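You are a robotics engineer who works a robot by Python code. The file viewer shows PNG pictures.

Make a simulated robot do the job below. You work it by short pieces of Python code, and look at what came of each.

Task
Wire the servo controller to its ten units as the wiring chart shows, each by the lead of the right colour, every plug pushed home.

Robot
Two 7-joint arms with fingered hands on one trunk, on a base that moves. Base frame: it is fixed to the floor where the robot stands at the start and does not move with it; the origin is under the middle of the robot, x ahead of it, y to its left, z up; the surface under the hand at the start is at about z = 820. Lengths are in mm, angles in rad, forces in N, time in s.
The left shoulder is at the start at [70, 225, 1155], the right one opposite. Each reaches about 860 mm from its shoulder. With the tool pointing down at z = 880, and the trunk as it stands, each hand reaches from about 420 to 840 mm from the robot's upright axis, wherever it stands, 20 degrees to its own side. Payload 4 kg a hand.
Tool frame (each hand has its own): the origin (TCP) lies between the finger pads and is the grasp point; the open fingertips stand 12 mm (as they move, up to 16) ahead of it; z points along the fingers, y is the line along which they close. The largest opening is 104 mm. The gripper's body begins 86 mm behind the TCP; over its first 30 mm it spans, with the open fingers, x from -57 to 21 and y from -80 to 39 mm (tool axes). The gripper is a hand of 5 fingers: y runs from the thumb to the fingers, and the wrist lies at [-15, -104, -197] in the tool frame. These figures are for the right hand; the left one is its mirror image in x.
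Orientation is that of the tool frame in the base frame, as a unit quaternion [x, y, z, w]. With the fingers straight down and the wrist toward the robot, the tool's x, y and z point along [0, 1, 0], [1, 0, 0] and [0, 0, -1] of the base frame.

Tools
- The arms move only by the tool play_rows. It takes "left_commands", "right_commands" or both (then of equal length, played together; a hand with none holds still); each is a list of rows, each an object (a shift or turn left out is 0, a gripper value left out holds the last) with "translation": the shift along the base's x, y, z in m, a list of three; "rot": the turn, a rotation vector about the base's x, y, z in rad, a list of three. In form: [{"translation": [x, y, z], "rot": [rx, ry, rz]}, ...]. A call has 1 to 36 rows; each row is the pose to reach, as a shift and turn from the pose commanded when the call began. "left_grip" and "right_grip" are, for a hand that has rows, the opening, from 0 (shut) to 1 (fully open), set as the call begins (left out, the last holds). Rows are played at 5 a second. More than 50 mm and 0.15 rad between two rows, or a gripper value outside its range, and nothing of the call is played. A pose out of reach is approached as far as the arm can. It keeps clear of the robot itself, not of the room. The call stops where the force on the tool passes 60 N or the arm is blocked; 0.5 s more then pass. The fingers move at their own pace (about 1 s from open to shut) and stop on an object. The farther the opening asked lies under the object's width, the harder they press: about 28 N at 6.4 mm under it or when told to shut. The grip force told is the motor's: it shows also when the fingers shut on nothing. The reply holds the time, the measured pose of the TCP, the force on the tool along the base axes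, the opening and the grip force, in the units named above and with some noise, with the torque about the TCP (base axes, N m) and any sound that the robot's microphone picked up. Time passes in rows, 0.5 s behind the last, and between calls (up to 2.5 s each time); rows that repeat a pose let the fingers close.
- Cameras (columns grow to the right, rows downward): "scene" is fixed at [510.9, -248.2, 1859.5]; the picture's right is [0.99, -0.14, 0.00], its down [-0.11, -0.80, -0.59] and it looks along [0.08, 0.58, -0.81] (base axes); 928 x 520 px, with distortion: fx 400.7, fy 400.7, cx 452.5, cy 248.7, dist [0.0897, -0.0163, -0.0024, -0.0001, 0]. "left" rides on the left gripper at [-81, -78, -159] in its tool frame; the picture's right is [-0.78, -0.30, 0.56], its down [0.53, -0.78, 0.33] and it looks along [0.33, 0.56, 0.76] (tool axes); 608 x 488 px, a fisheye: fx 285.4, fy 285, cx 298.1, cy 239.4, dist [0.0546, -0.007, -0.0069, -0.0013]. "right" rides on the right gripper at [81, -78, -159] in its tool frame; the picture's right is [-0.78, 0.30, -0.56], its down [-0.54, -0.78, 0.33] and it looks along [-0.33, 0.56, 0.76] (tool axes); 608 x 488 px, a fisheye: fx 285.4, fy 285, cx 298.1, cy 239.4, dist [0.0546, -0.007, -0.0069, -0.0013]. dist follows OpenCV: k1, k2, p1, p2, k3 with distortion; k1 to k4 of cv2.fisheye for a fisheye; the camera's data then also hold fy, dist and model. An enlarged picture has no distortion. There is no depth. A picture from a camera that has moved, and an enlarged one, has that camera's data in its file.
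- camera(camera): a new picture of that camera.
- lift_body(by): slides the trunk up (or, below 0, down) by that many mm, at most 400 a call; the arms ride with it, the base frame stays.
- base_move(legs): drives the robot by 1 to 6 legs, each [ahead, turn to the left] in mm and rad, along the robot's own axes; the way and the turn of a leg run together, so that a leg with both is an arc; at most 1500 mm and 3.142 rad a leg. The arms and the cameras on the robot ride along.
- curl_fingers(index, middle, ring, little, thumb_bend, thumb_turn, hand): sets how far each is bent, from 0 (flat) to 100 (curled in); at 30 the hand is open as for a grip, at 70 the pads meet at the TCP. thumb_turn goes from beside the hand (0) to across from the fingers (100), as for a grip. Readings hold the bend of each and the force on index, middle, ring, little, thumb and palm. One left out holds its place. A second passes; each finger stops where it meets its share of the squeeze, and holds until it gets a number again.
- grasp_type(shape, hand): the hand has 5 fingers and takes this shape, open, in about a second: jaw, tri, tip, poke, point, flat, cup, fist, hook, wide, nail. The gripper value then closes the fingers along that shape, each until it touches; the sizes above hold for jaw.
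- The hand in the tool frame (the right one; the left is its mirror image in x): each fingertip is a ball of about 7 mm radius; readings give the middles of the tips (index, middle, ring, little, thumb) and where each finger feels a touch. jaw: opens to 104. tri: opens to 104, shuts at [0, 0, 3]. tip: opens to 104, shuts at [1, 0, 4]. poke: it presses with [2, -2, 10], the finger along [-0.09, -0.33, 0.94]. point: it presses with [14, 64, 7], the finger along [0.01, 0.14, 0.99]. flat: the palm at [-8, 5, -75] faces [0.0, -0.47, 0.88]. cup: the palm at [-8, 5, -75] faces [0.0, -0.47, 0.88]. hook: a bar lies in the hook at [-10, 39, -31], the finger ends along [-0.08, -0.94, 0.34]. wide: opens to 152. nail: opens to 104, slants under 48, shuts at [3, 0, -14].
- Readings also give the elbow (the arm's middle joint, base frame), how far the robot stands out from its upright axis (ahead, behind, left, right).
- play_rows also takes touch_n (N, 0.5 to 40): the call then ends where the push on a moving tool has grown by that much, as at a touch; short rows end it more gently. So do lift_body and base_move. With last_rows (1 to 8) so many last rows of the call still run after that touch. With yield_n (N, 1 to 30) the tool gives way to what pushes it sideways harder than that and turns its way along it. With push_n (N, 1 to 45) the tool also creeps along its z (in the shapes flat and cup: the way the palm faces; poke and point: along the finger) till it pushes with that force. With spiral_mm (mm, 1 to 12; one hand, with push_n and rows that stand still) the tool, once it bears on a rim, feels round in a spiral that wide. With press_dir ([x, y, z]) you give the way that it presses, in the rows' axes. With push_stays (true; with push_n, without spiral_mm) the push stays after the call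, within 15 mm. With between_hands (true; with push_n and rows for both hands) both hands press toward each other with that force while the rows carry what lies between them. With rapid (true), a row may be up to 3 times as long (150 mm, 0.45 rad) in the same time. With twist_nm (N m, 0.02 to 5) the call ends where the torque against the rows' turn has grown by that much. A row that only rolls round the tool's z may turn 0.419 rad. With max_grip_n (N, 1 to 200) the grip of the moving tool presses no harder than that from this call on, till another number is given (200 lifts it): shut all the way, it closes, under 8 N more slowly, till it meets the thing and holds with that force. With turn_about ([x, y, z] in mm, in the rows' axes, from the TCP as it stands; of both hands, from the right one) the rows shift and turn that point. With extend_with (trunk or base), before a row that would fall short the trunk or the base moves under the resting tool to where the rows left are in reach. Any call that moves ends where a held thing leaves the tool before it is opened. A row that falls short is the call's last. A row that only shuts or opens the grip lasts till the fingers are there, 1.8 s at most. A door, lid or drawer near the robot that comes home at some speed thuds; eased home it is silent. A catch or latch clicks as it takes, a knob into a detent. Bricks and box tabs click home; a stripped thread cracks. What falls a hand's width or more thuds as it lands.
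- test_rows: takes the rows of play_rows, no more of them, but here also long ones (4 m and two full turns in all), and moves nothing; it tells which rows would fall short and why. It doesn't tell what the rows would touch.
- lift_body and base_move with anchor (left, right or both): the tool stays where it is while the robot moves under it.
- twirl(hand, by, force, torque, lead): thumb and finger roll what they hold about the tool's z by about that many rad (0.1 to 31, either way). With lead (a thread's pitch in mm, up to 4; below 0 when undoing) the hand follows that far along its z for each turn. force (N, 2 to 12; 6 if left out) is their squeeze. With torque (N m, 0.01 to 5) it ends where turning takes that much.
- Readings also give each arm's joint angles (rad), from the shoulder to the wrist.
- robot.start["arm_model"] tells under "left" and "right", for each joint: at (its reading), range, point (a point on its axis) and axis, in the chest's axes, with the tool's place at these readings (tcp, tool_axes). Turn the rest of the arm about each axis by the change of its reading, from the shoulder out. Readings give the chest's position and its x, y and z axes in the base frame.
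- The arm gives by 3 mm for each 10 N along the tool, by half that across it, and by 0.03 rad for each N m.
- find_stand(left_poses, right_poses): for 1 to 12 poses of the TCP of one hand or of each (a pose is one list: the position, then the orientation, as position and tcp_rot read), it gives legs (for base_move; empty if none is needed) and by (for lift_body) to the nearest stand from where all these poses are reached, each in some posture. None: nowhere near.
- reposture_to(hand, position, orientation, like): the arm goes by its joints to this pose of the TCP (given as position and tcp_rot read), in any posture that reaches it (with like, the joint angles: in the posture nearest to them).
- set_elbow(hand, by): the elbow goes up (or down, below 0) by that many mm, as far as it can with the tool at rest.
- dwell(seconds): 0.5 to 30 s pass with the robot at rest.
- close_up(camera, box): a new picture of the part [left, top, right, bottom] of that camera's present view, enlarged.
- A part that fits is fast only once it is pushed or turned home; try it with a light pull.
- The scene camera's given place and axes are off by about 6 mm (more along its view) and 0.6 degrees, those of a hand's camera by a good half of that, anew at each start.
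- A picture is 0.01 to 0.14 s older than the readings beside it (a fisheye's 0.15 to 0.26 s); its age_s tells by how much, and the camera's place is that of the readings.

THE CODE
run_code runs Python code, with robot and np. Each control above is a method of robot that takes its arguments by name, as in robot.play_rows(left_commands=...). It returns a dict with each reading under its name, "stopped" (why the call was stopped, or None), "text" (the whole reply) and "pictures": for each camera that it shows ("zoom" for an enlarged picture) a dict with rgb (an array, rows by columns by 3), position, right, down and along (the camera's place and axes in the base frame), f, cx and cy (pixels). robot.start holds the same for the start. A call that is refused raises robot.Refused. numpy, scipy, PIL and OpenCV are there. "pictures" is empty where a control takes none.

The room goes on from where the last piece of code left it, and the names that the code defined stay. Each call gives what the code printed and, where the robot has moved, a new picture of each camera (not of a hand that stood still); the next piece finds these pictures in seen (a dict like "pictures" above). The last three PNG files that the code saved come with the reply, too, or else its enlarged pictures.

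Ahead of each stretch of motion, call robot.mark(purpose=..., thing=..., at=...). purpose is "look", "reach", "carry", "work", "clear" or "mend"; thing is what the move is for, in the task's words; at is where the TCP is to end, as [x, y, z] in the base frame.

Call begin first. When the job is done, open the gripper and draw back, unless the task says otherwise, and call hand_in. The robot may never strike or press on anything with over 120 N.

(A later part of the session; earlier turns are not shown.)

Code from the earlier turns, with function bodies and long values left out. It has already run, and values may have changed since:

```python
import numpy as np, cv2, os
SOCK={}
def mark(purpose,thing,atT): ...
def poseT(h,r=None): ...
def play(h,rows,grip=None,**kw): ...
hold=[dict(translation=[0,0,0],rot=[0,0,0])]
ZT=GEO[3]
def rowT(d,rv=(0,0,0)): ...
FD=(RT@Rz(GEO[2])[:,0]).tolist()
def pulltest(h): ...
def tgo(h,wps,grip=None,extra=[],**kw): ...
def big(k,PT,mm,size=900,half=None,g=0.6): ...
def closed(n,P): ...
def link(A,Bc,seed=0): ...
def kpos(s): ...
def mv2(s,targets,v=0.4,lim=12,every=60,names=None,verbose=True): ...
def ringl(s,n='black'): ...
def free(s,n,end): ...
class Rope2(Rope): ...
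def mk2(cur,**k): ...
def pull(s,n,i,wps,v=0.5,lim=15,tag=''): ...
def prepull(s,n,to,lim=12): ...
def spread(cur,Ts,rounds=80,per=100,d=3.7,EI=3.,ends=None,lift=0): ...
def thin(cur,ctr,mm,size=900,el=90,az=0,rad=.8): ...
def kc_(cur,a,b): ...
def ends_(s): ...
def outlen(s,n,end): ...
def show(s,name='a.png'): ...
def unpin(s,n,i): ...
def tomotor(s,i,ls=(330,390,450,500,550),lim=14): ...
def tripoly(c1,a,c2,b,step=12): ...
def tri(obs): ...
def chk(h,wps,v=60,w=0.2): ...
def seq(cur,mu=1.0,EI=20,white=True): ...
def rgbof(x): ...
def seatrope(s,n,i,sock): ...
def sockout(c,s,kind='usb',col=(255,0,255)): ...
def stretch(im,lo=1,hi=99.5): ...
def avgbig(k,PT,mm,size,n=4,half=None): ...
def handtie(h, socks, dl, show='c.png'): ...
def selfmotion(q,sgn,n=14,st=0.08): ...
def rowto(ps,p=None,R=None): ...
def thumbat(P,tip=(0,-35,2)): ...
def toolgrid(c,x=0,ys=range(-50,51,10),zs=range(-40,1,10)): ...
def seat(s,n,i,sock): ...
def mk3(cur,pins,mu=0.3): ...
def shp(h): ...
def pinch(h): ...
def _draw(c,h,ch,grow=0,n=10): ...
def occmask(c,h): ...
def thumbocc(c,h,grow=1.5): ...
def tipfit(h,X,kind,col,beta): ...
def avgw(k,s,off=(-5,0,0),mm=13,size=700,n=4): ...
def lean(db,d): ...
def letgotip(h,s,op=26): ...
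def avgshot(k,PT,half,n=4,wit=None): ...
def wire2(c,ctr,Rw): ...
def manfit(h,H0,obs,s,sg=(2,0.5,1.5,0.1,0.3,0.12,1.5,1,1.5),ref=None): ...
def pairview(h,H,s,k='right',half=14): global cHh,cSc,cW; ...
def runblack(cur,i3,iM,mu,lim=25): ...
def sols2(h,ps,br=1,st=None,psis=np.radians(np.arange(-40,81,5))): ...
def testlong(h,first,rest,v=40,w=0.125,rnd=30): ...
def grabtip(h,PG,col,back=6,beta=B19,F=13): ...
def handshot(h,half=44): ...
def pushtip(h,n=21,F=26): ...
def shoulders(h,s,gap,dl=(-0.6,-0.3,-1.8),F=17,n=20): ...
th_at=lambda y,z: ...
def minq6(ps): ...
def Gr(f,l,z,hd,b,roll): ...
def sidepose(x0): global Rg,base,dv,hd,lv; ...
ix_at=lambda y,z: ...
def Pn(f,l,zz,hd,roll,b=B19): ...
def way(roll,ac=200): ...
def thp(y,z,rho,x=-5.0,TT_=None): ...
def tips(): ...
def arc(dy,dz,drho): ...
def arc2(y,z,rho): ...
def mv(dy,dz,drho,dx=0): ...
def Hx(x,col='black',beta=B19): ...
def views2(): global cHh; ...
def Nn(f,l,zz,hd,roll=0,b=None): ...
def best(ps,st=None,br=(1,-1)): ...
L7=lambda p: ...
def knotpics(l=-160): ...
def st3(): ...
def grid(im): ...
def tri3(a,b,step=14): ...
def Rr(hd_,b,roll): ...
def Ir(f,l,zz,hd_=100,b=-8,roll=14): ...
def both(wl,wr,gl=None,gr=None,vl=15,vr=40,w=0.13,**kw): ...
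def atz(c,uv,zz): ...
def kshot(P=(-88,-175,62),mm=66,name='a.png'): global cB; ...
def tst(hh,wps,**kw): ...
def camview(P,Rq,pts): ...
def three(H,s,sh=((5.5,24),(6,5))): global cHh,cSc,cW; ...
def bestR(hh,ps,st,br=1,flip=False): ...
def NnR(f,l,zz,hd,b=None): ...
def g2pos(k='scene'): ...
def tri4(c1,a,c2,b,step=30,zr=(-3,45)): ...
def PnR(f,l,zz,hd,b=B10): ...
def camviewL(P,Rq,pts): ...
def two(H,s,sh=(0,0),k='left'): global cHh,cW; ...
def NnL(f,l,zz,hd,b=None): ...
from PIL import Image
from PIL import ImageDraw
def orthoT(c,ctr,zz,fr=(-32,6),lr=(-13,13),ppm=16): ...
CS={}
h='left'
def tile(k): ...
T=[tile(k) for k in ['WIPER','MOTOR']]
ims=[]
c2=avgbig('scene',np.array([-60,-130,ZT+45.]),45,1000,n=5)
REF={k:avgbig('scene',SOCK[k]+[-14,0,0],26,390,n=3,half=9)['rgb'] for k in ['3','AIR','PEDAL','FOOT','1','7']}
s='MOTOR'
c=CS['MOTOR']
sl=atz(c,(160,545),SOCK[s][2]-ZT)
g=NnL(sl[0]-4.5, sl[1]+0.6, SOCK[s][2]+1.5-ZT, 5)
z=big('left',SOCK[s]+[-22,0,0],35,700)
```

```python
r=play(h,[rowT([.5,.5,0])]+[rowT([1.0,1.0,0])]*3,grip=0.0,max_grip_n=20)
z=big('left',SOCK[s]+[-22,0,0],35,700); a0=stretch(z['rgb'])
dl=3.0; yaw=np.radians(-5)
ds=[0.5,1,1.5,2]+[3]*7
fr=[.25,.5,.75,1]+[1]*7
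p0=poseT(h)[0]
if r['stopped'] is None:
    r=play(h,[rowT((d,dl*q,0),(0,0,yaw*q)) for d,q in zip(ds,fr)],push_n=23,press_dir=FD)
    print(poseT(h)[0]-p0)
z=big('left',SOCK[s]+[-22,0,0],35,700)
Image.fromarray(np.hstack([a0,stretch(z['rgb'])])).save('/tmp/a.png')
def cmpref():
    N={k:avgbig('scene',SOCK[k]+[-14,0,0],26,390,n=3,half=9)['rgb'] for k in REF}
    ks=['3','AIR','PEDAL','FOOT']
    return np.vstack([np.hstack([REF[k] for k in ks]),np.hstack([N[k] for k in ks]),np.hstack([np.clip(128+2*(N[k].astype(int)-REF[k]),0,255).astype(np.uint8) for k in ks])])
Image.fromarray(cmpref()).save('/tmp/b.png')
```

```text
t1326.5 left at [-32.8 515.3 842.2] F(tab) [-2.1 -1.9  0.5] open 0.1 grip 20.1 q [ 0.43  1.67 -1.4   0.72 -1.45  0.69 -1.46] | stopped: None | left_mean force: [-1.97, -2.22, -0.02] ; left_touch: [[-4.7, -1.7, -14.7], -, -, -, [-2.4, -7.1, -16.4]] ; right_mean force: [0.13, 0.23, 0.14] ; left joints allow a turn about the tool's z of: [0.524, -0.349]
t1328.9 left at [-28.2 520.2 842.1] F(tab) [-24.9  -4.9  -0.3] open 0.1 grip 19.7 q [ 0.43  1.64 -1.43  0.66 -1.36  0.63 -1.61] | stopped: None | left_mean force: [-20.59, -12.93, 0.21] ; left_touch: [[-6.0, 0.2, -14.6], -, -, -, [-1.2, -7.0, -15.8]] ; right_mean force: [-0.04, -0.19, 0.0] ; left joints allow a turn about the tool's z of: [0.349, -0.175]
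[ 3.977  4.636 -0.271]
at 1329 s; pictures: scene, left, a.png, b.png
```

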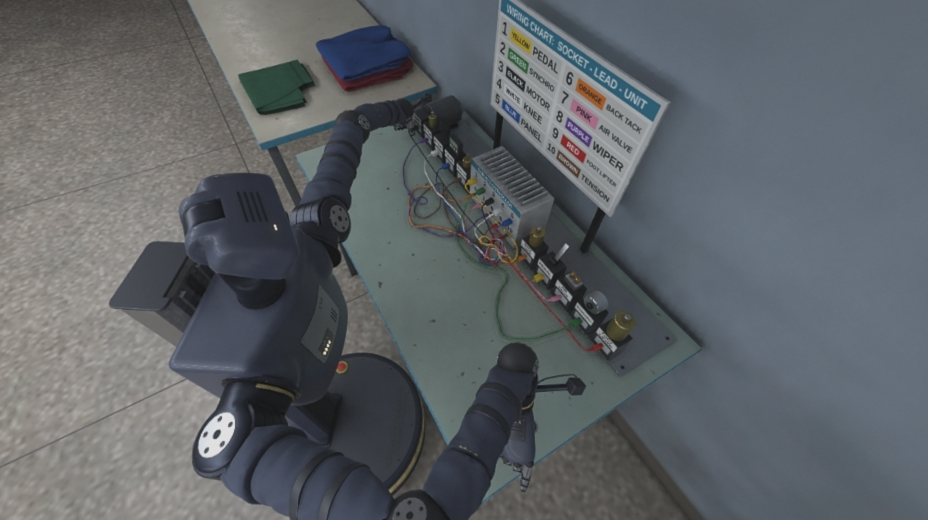

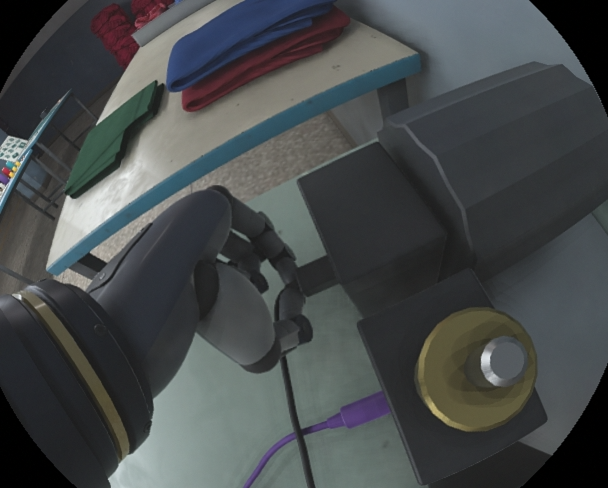

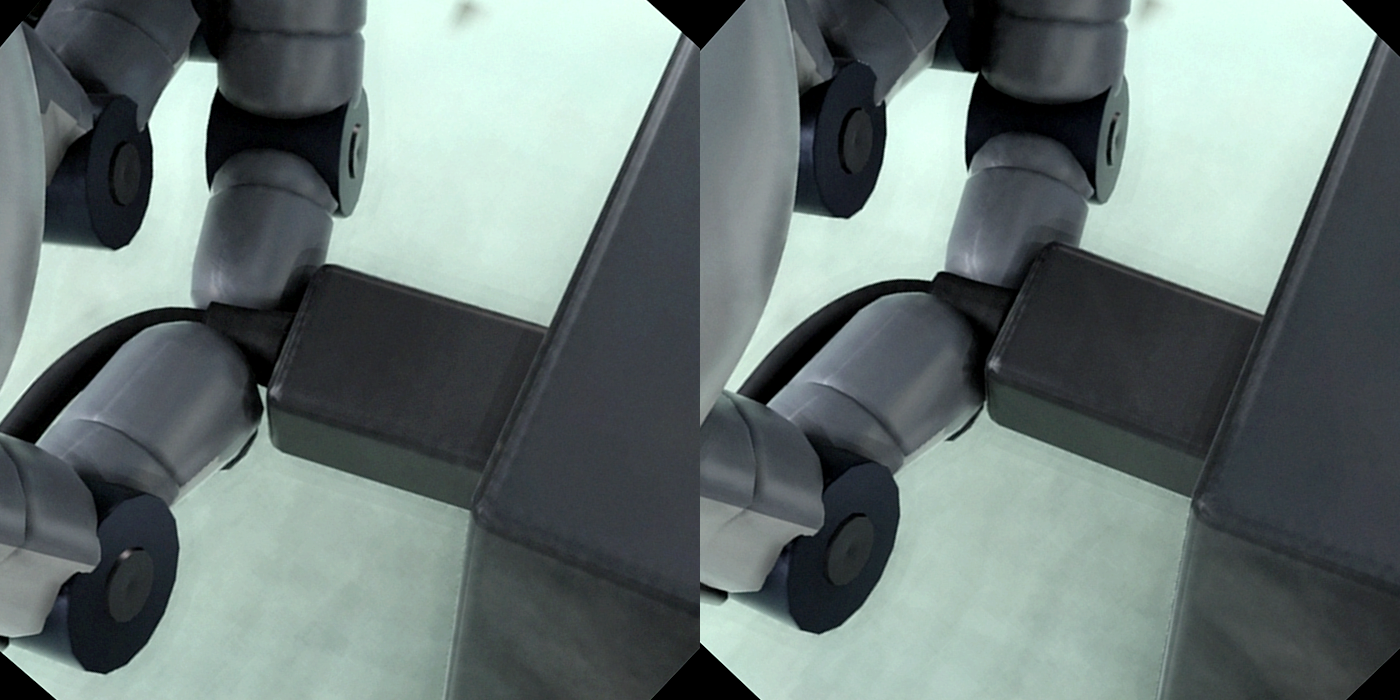

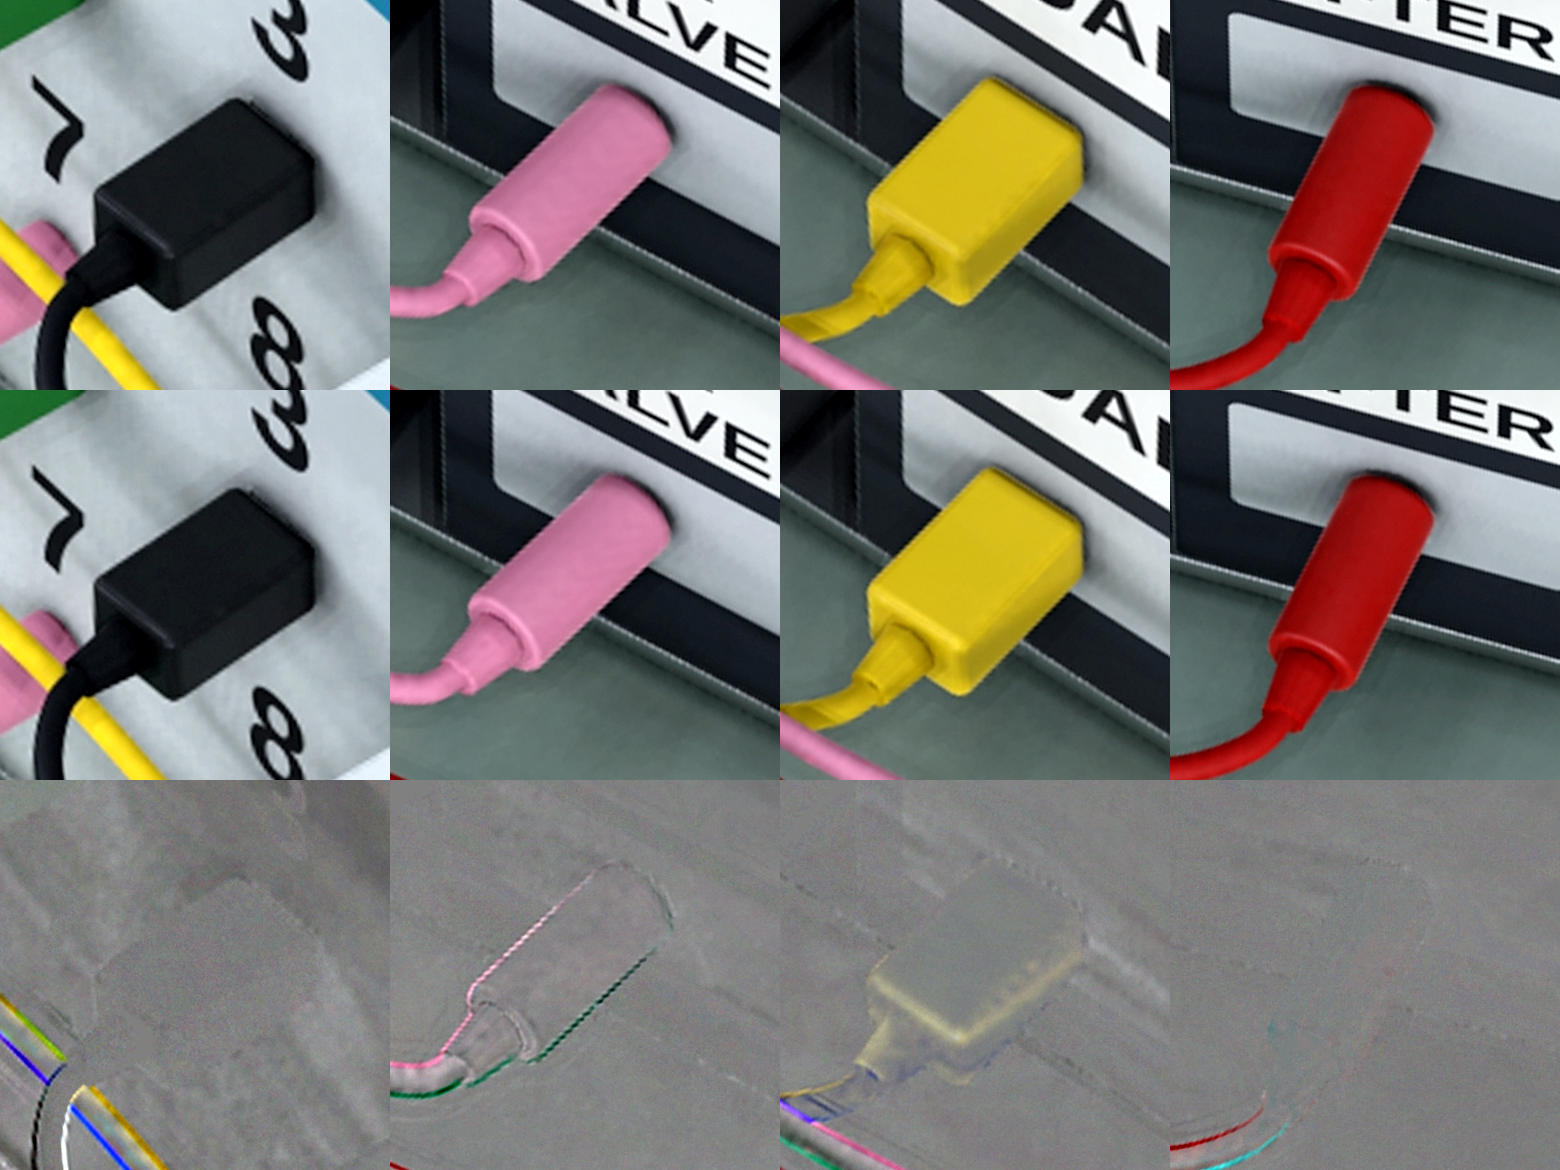

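```python
d=pulltest(h)
z=big('left',SOCK[s]+[-22,0,0],35,700); a0=stretch(z['rgb'])
Image.fromarray(a0).save('/tmp/c.png')
if np.linalg.norm(d)<6:
    mark('clear','black plug in MOTOR',poseT(h)[0]+[-36,2,58])
    r=play(h,[rowT([.5,1,0])]*2+[rowT(d,(0,0,a)) for d,a in (([0,1.5,4],0),([-1,2,12],0),([-6,2,26],.01),([-18,2,44],.02),([-30,2,55],.02),([-36,2,58],.02))],grip=15/104)
    T=[tile(k) for k in ['WIPER','MOTOR']]
    Image.fromarray(np.vstack(T)).save('/tmp/a.png')
    Image.fromarray(cmpref()).save('/tmp/b.png')
```

```text
t1330.8 left at [-32.5 518.8 840.7] F(tab) [ 5.5 -0.5  0.6] open 0.1 grip 19.8 q [ 0.41  1.69 -1.45  0.74 -1.36  0.59 -1.56] | stopped: None | left_mean force: [2.08, 0.19, 0.03] ; left_touch: [[-5.0, 0.3, -14.8], -, -, -, [-3.9, -6.4, -15.2]] ; right_mean force: [-0.02, -0.2, -0.08] ; left joints allow a turn about the tool's z of: [0.524, -0.349]
pull: went [-4.2 -1.5 -1.3]
t1332.8 left at [-71.9 520.4 901.7] F(tab) [ 0.3  0.2 -0.1] open 15.5 grip 0.1 q [ 0.39  1.93 -1.49  1.01 -1.36  0.57 -1.48] | stopped: None | left joints allow a turn about the tool's z of: [0.524, -0.698]
at 1333 s; pictures: scene, left, c.png, a.png, b.png
```

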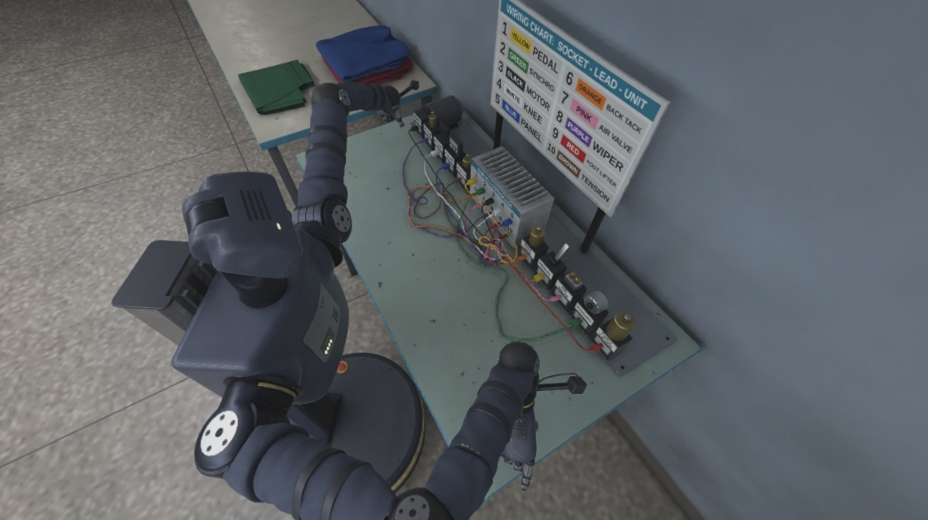

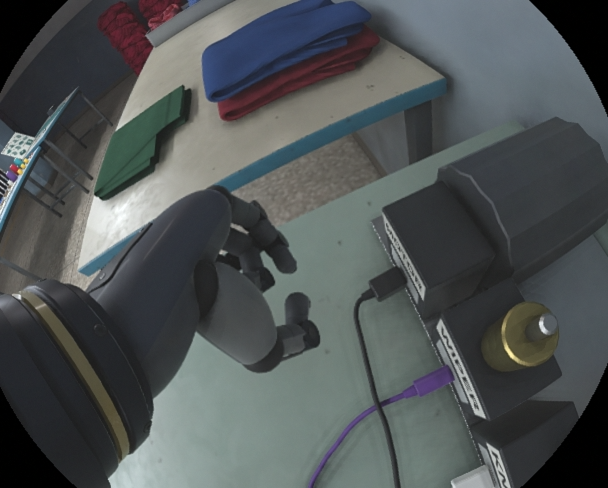

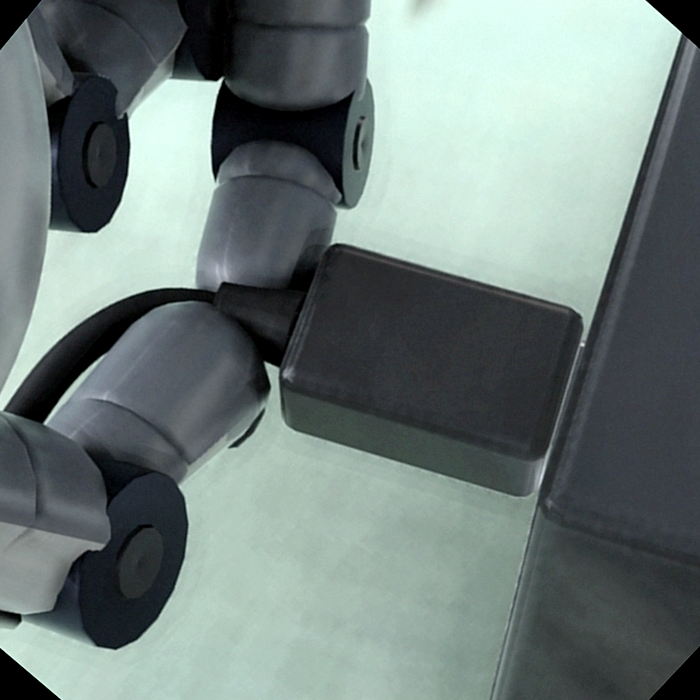

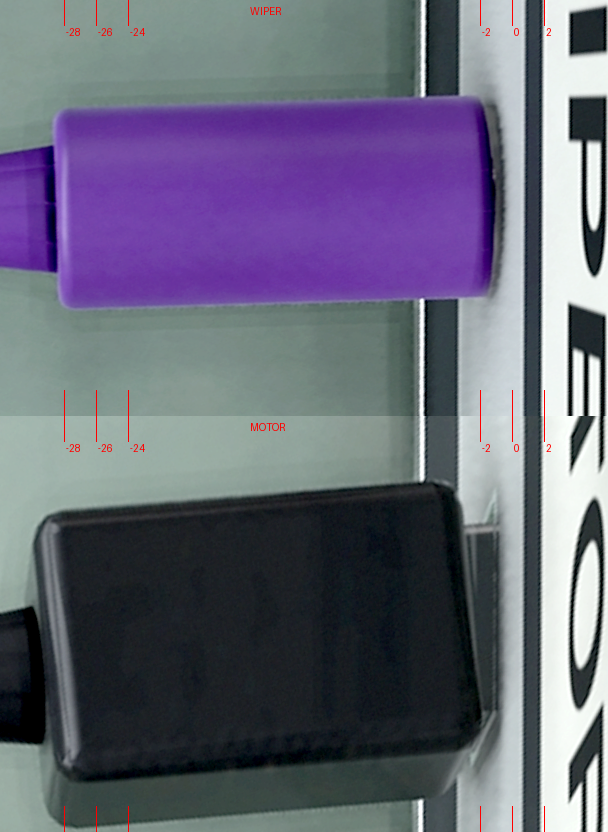

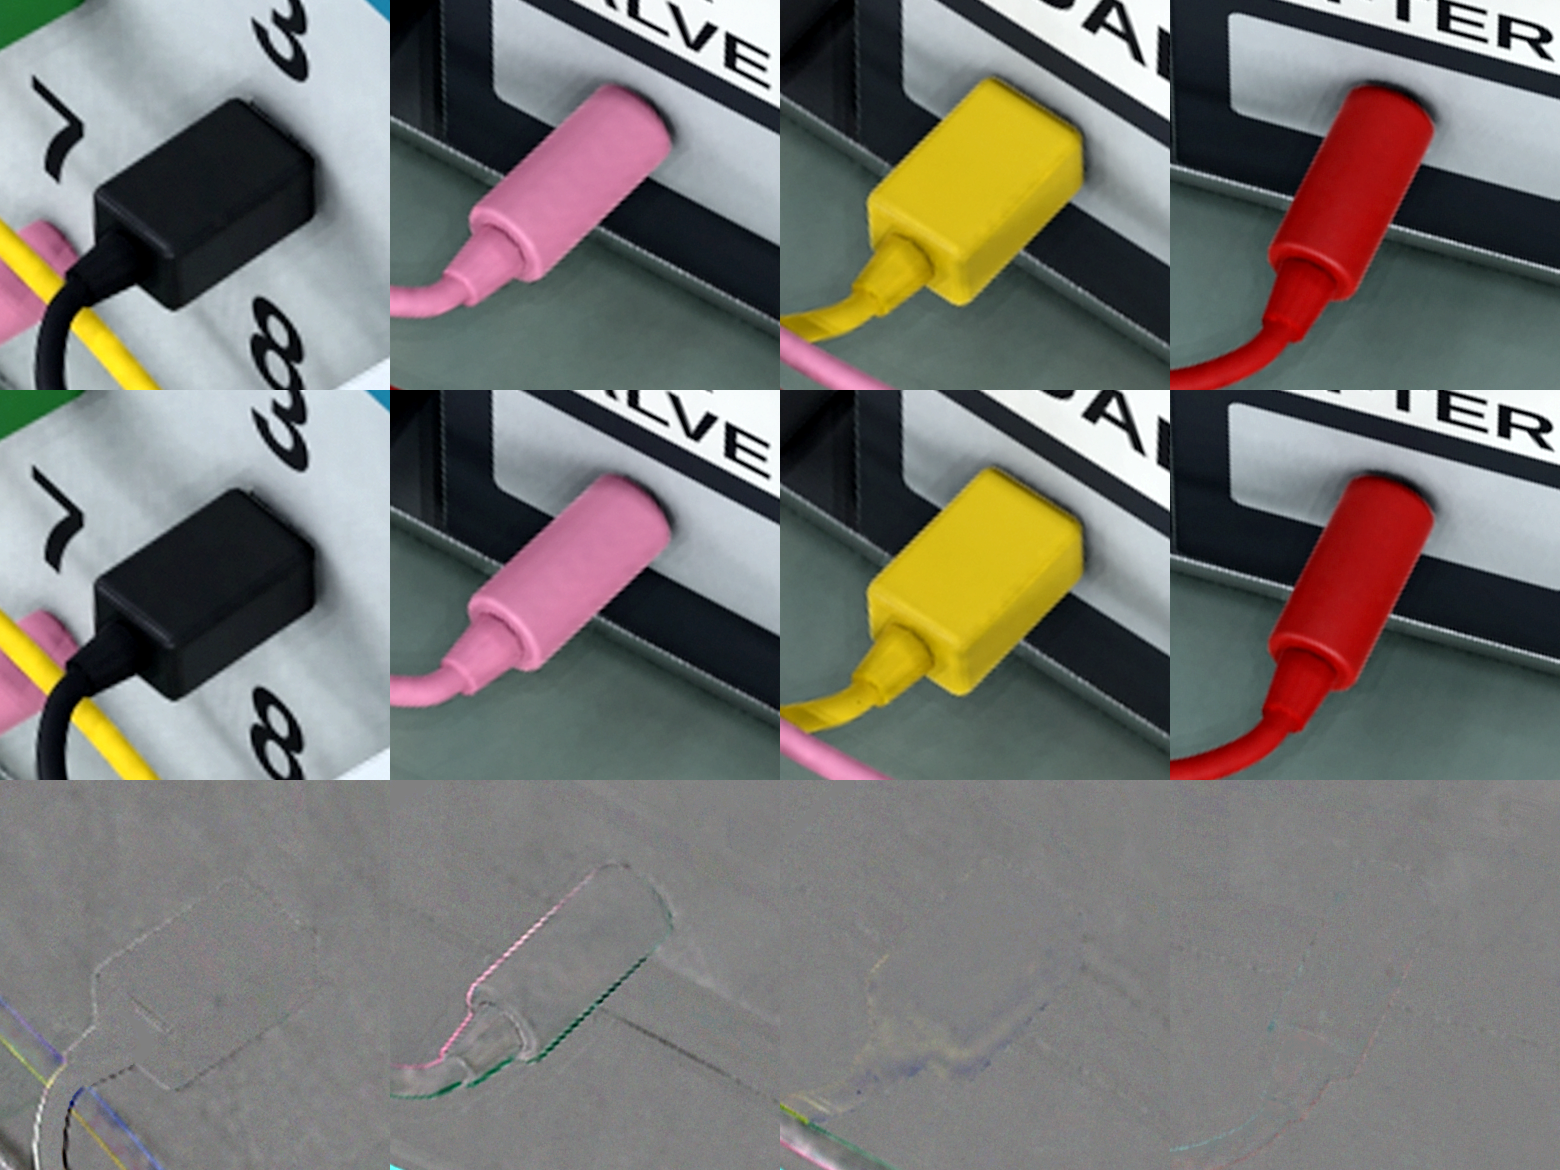

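```python
g=NnL(-32.6, 515.4, SOCK[s][2]+1.7-ZT, 4)
mark('mend','black plug in MOTOR',g[0])
r=tgo(h,[(g[0]+[-3,0,24],g[1]),g],grip=15/104,v=11,w=0.04,rnd=10,touch_n=4)
print(poseT(h)[0], g[0])
z=big('left',SOCK[s]+[-22,0,0],35,700)
Image.fromarray(stretch(z['rgb'])).save('/tmp/a.png')
```

```text
t1336.3 left at [-33.8 516.  841.7] F(tab) [0.4 0.6 0.4] open 15.5 grip 0.0 q [ 0.35  1.68 -1.37  0.74 -1.41  0.65 -1.48] | stopped: None | left joints allow a turn about the tool's z of: [0.524, -0.349]
[-33.817 515.972 841.7  ] [-32.84  515.383 843.712]
at 1336 s; pictures: scene, left, a.png
```

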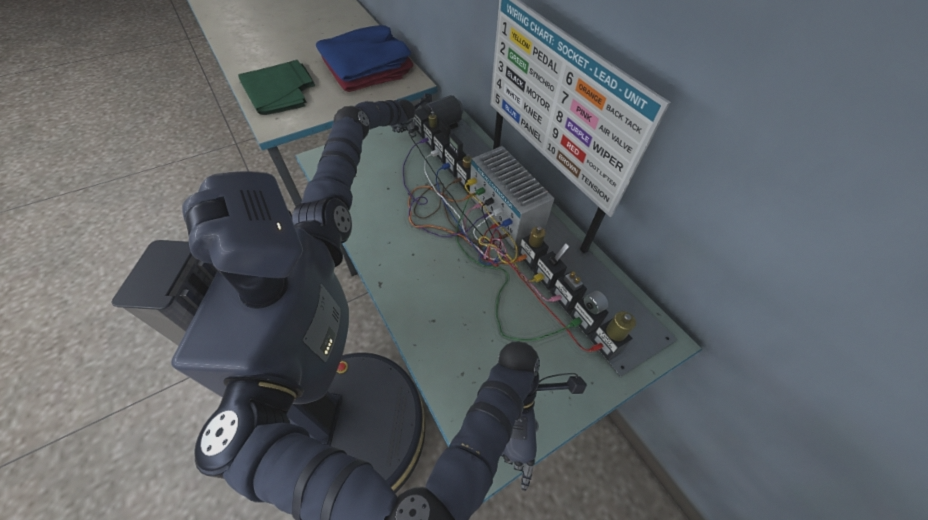

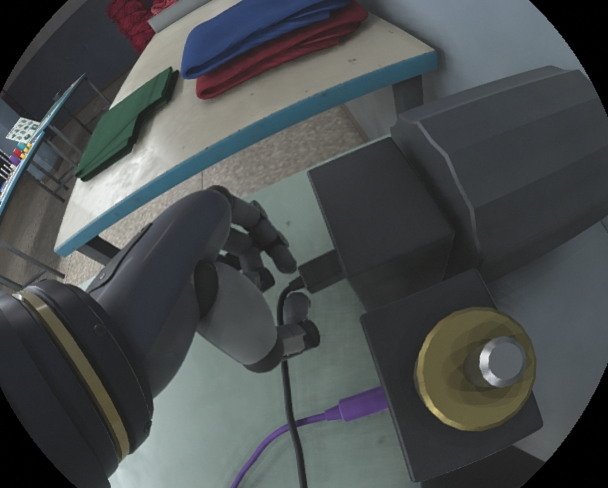

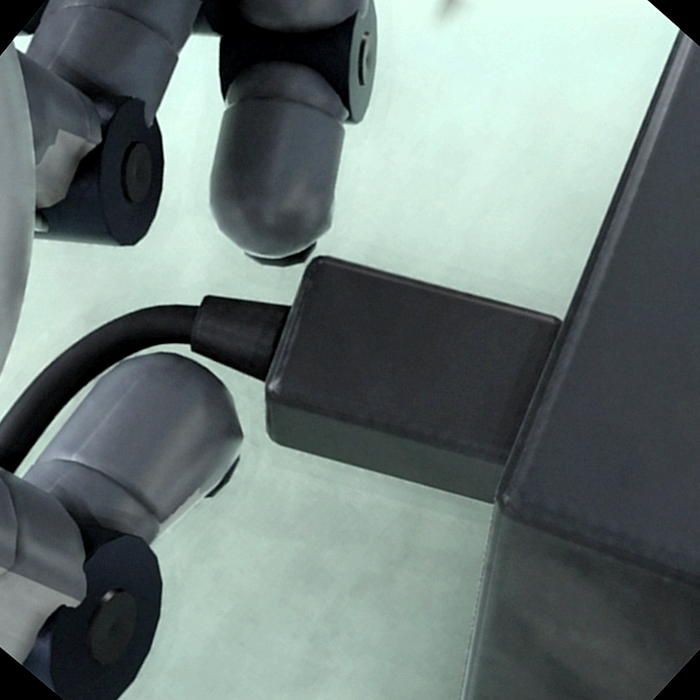

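```python
r=play(h,[rowT([.5,.2,.5])]+[rowT([1.0,.4,1.0])]*3,grip=0.0,max_grip_n=20)
z=big('left',SOCK[s]+[-22,0,0],35,700); a0=stretch(z['rgb'])
dl=2.3; yaw=np.radians(-4)
ds=[0.5,1,1.5,2]+[3]*9
fr=[.25,.5,.75,1]+[1]*9
p0=poseT(h)[0]
if r['stopped'] is None:
    r=play(h,[rowT((d,dl*q,0),(0,0,yaw*q)) for d,q in zip(ds,fr)],push_n=25,press_dir=FD)
    print(poseT(h)[0]-p0); print([l for l in r['text'].split('\n') if 'sound' in l or 'click' in l or 'snap' in l])
z=big('left',SOCK[s]+[-22,0,0],35,700)
Image.fromarray(np.hstack([a0,stretch(z['rgb'])])).save('/tmp/a.png')
```

```text
t1338.2 left at [-33.9 516.4 841.9] F(tab) [-3.7 -0.8 -0.9] open 0.0 grip 19.8 q [ 0.35  1.68 -1.36  0.73 -1.41  0.66 -1.48] | stopped: None | left_mean force: [-2.37, -2.17, -0.32] ; left_touch: [[-6.5, -0.6, -15.1], -, -, -, [-2.7, -7.6, -17.8]] ; right_mean force: [-0.14, -0.34, -0.23] ; left joints allow a turn about the tool's z of: [0.524, -0.349]
t1341.0 left at [-29.2 520.8 841.3] F(tab) [-25.5  -2.    0.4] open 0.0 grip 19.8 q [ 0.36  1.64 -1.37  0.66 -1.35  0.63 -1.61] | stopped: None | left_mean force: [-22.94, -12.34, -0.21] ; left_touch: [[-6.4, 1.4, -14.1], -, -, -, [-0.8, -6.7, -18.3]] ; right_mean force: [-0.02, 0.03, -0.14] ; left joints allow a turn about the tool's z of: [0.349, -0.175]
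[ 4.142  4.215 -0.732]
[]
at 1341 s; pictures: scene, left, a.png
```

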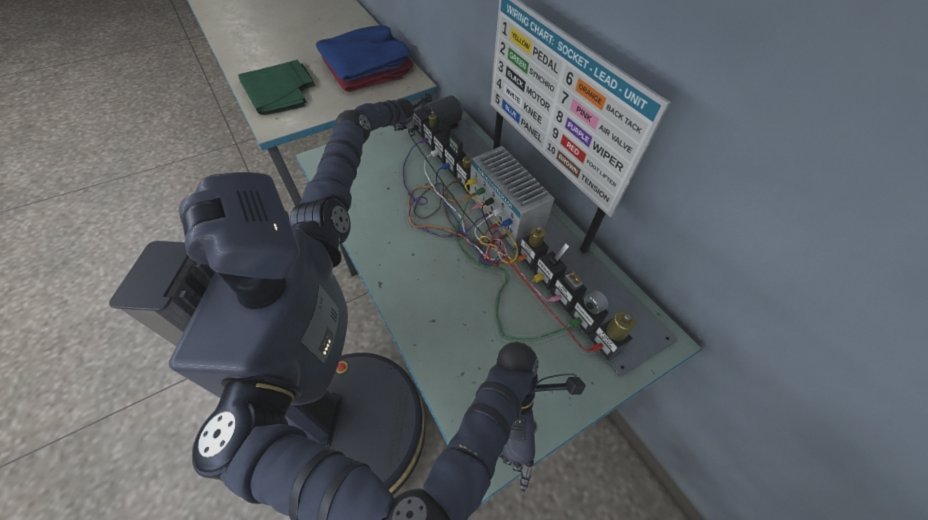

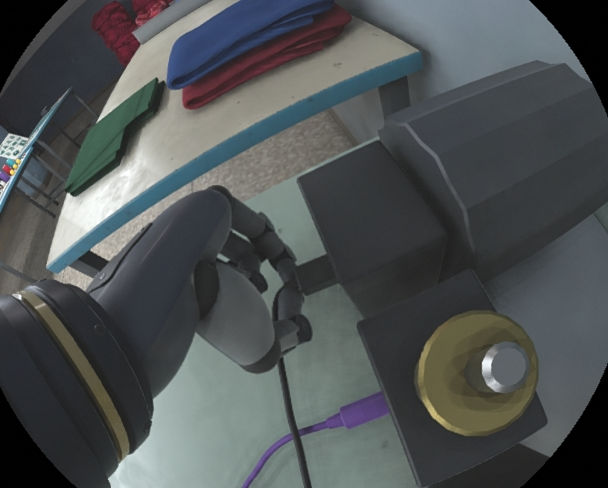

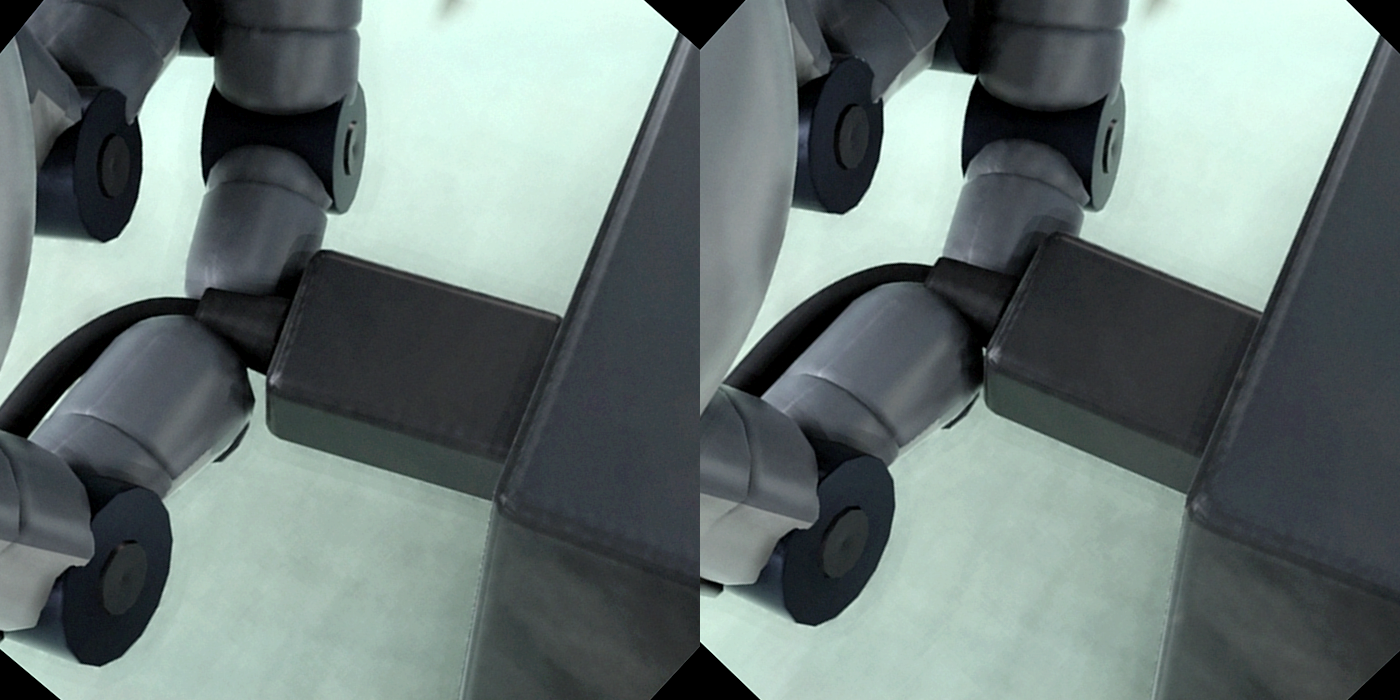

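```python
mark('clear','black plug in MOTOR',poseT(h)[0]+[-40,0,58])
r=play(h,hold*4,push_n=4.5,press_dir=FD)
r=play(h,[rowT([0,0,0])]*2+[rowT(d,(0,0,a)) for d,a in (([-1,0,4],0),([-2,0,12],0),([-7,0,26],.01),([-19,0,44],.02),([-31,0,55],.02),([-37,0,58],.02))],grip=15/104)
T=[tile(k) for k in ['WIPER','MOTOR']]
Image.fromarray(np.vstack(T)).save('/tmp/a.png')
Image.fromarray(cmpref()).save('/tmp/b.png')
```

```text
t1342.2 left at [-30.  519.  840.6] F(tab) [-4.9 -0.4 -0.3] open 0.0 grip 20.2 q [ 0.35  1.67 -1.4   0.7  -1.32  0.6  -1.59] | stopped: None | left_mean force: [-11.62, -4.66, 0.09] ; left_touch: [[-6.1, -0.1, -16.4], -, -, -, [-2.6, -5.5, -18.8]] ; right_mean force: [0.18, -0.05, 0.03] ; left joints allow a turn about the tool's z of: [0.349, -0.349]
t1346.3 left at [-64.2 517.  900.3] F(tab) [ 0.9  0.5 -1.1] open 15.4 grip 0.1 q [ 0.32  1.92 -1.45  1.   -1.31  0.57 -1.49] | stopped: None | left joints allow a turn about the tool's z of: [0.524, -0.524]
at 1346 s; pictures: scene, left, a.png, b.png
```

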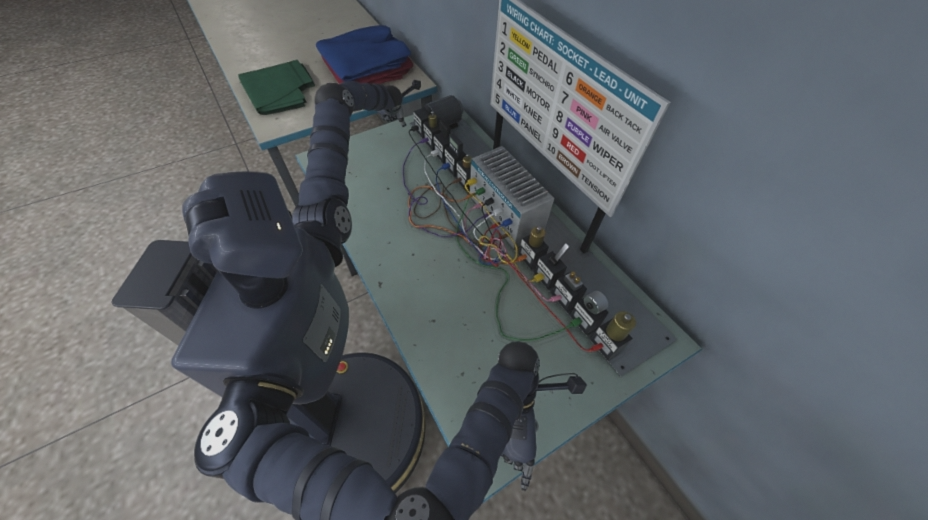

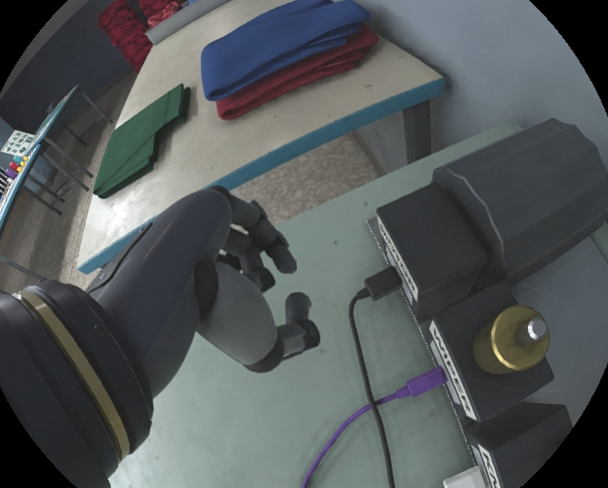

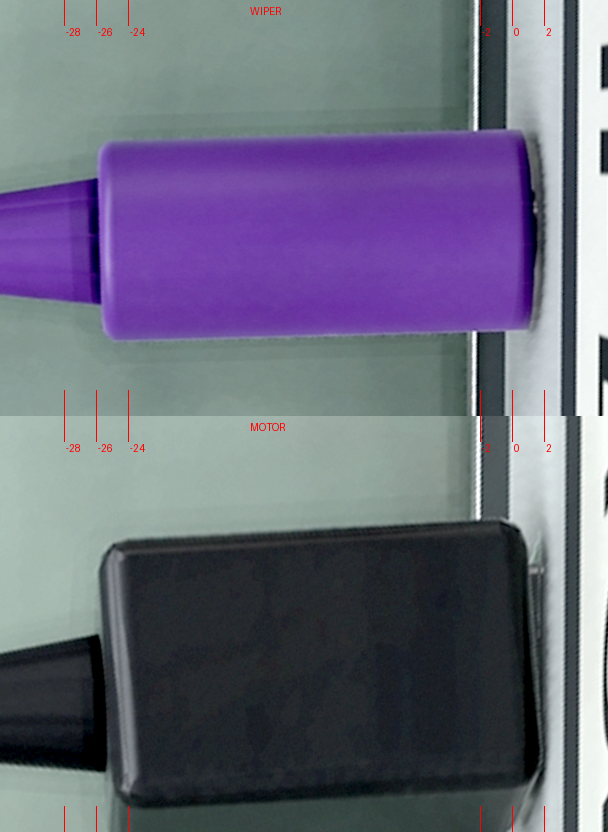

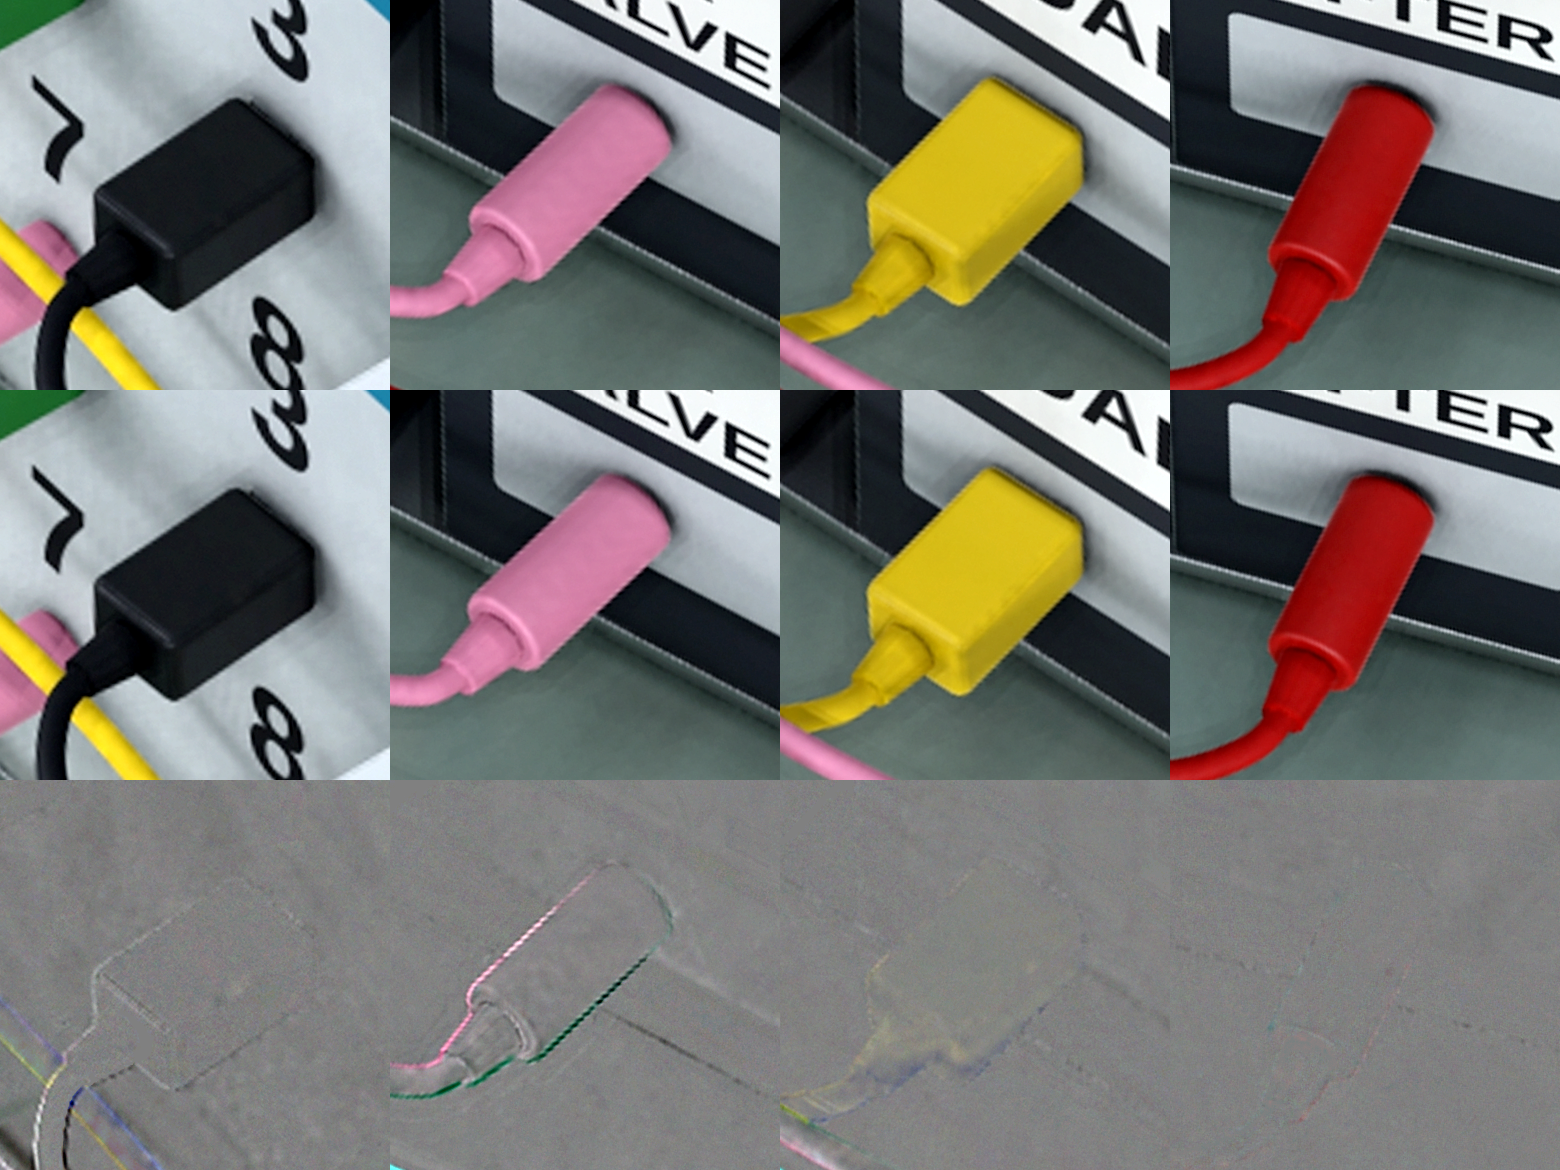

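```python
p,Rq=poseT('left')
tgt=np.array([-250.,440,1030])
mark('clear','wired controller and units',tgt)
r=tgo('left',[(p+[-45,-10,55],Rq),(tgt,Rq)],grip=1.0,v=35,w=0.1,rnd=35)
def tileS(k,ppm=10):
    c=avgbig('scene',SOCK[k]+[-14,0,0],30,600,n=3,half=10)
    im=orthoT(c,SOCK[k],SOCK[k][2]+5.0,fr=(-34,6),lr=(-13,13),ppm=ppm)
    im=(255*(im/255.)**0.75).astype(np.uint8)
    I=Image.fromarray(im); D=ImageDraw.Draw(I)
    for f_ in (-26,0):
        x=(f_+34)*ppm; D.line([(x,0),(x,26*ppm)],fill=(0,255,255))
    D.text((150,3),k,fill=(255,0,0))
    return np.asarray(I)
A=[tileS(k) for k in ['MOTOR','KNEE','PANEL','1','2','3','4','5','PEDAL','SYN']]
Image.fromarray(np.hstack([np.vstack(A[:5]),np.vstack(A[5:])])).save('/tmp/a.png')
A=[tileS(k) for k in ['WIPER','TENS','6','7','8','9','10','BACK','AIR','FOOT']]
Image.fromarray(np.hstack([np.vstack(A[:5]),np.vstack(A[5:])])).save('/tmp/b.png')
z=robot.close_up(camera='scene',box=[250,70,780,380])['pictures']['zoom']
Image.fromarray(z['rgb']).resize((1500,840),Image.LANCZOS).save('/tmp/c.png')
```

```text
t1350.2 left at [-250.8  441.  1031.2] F(tab) [0.2 0.7 0.1] open 94.3 grip 0.0 q [ 1.7   2.56 -1.35  1.86 -2.21  1.56 -1.66] | stopped: None | left joints allow a turn about the tool's z of: [0.873, -4.189]
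at 1411 s; pictures: scene, left, a.png, b.png, c.png
```

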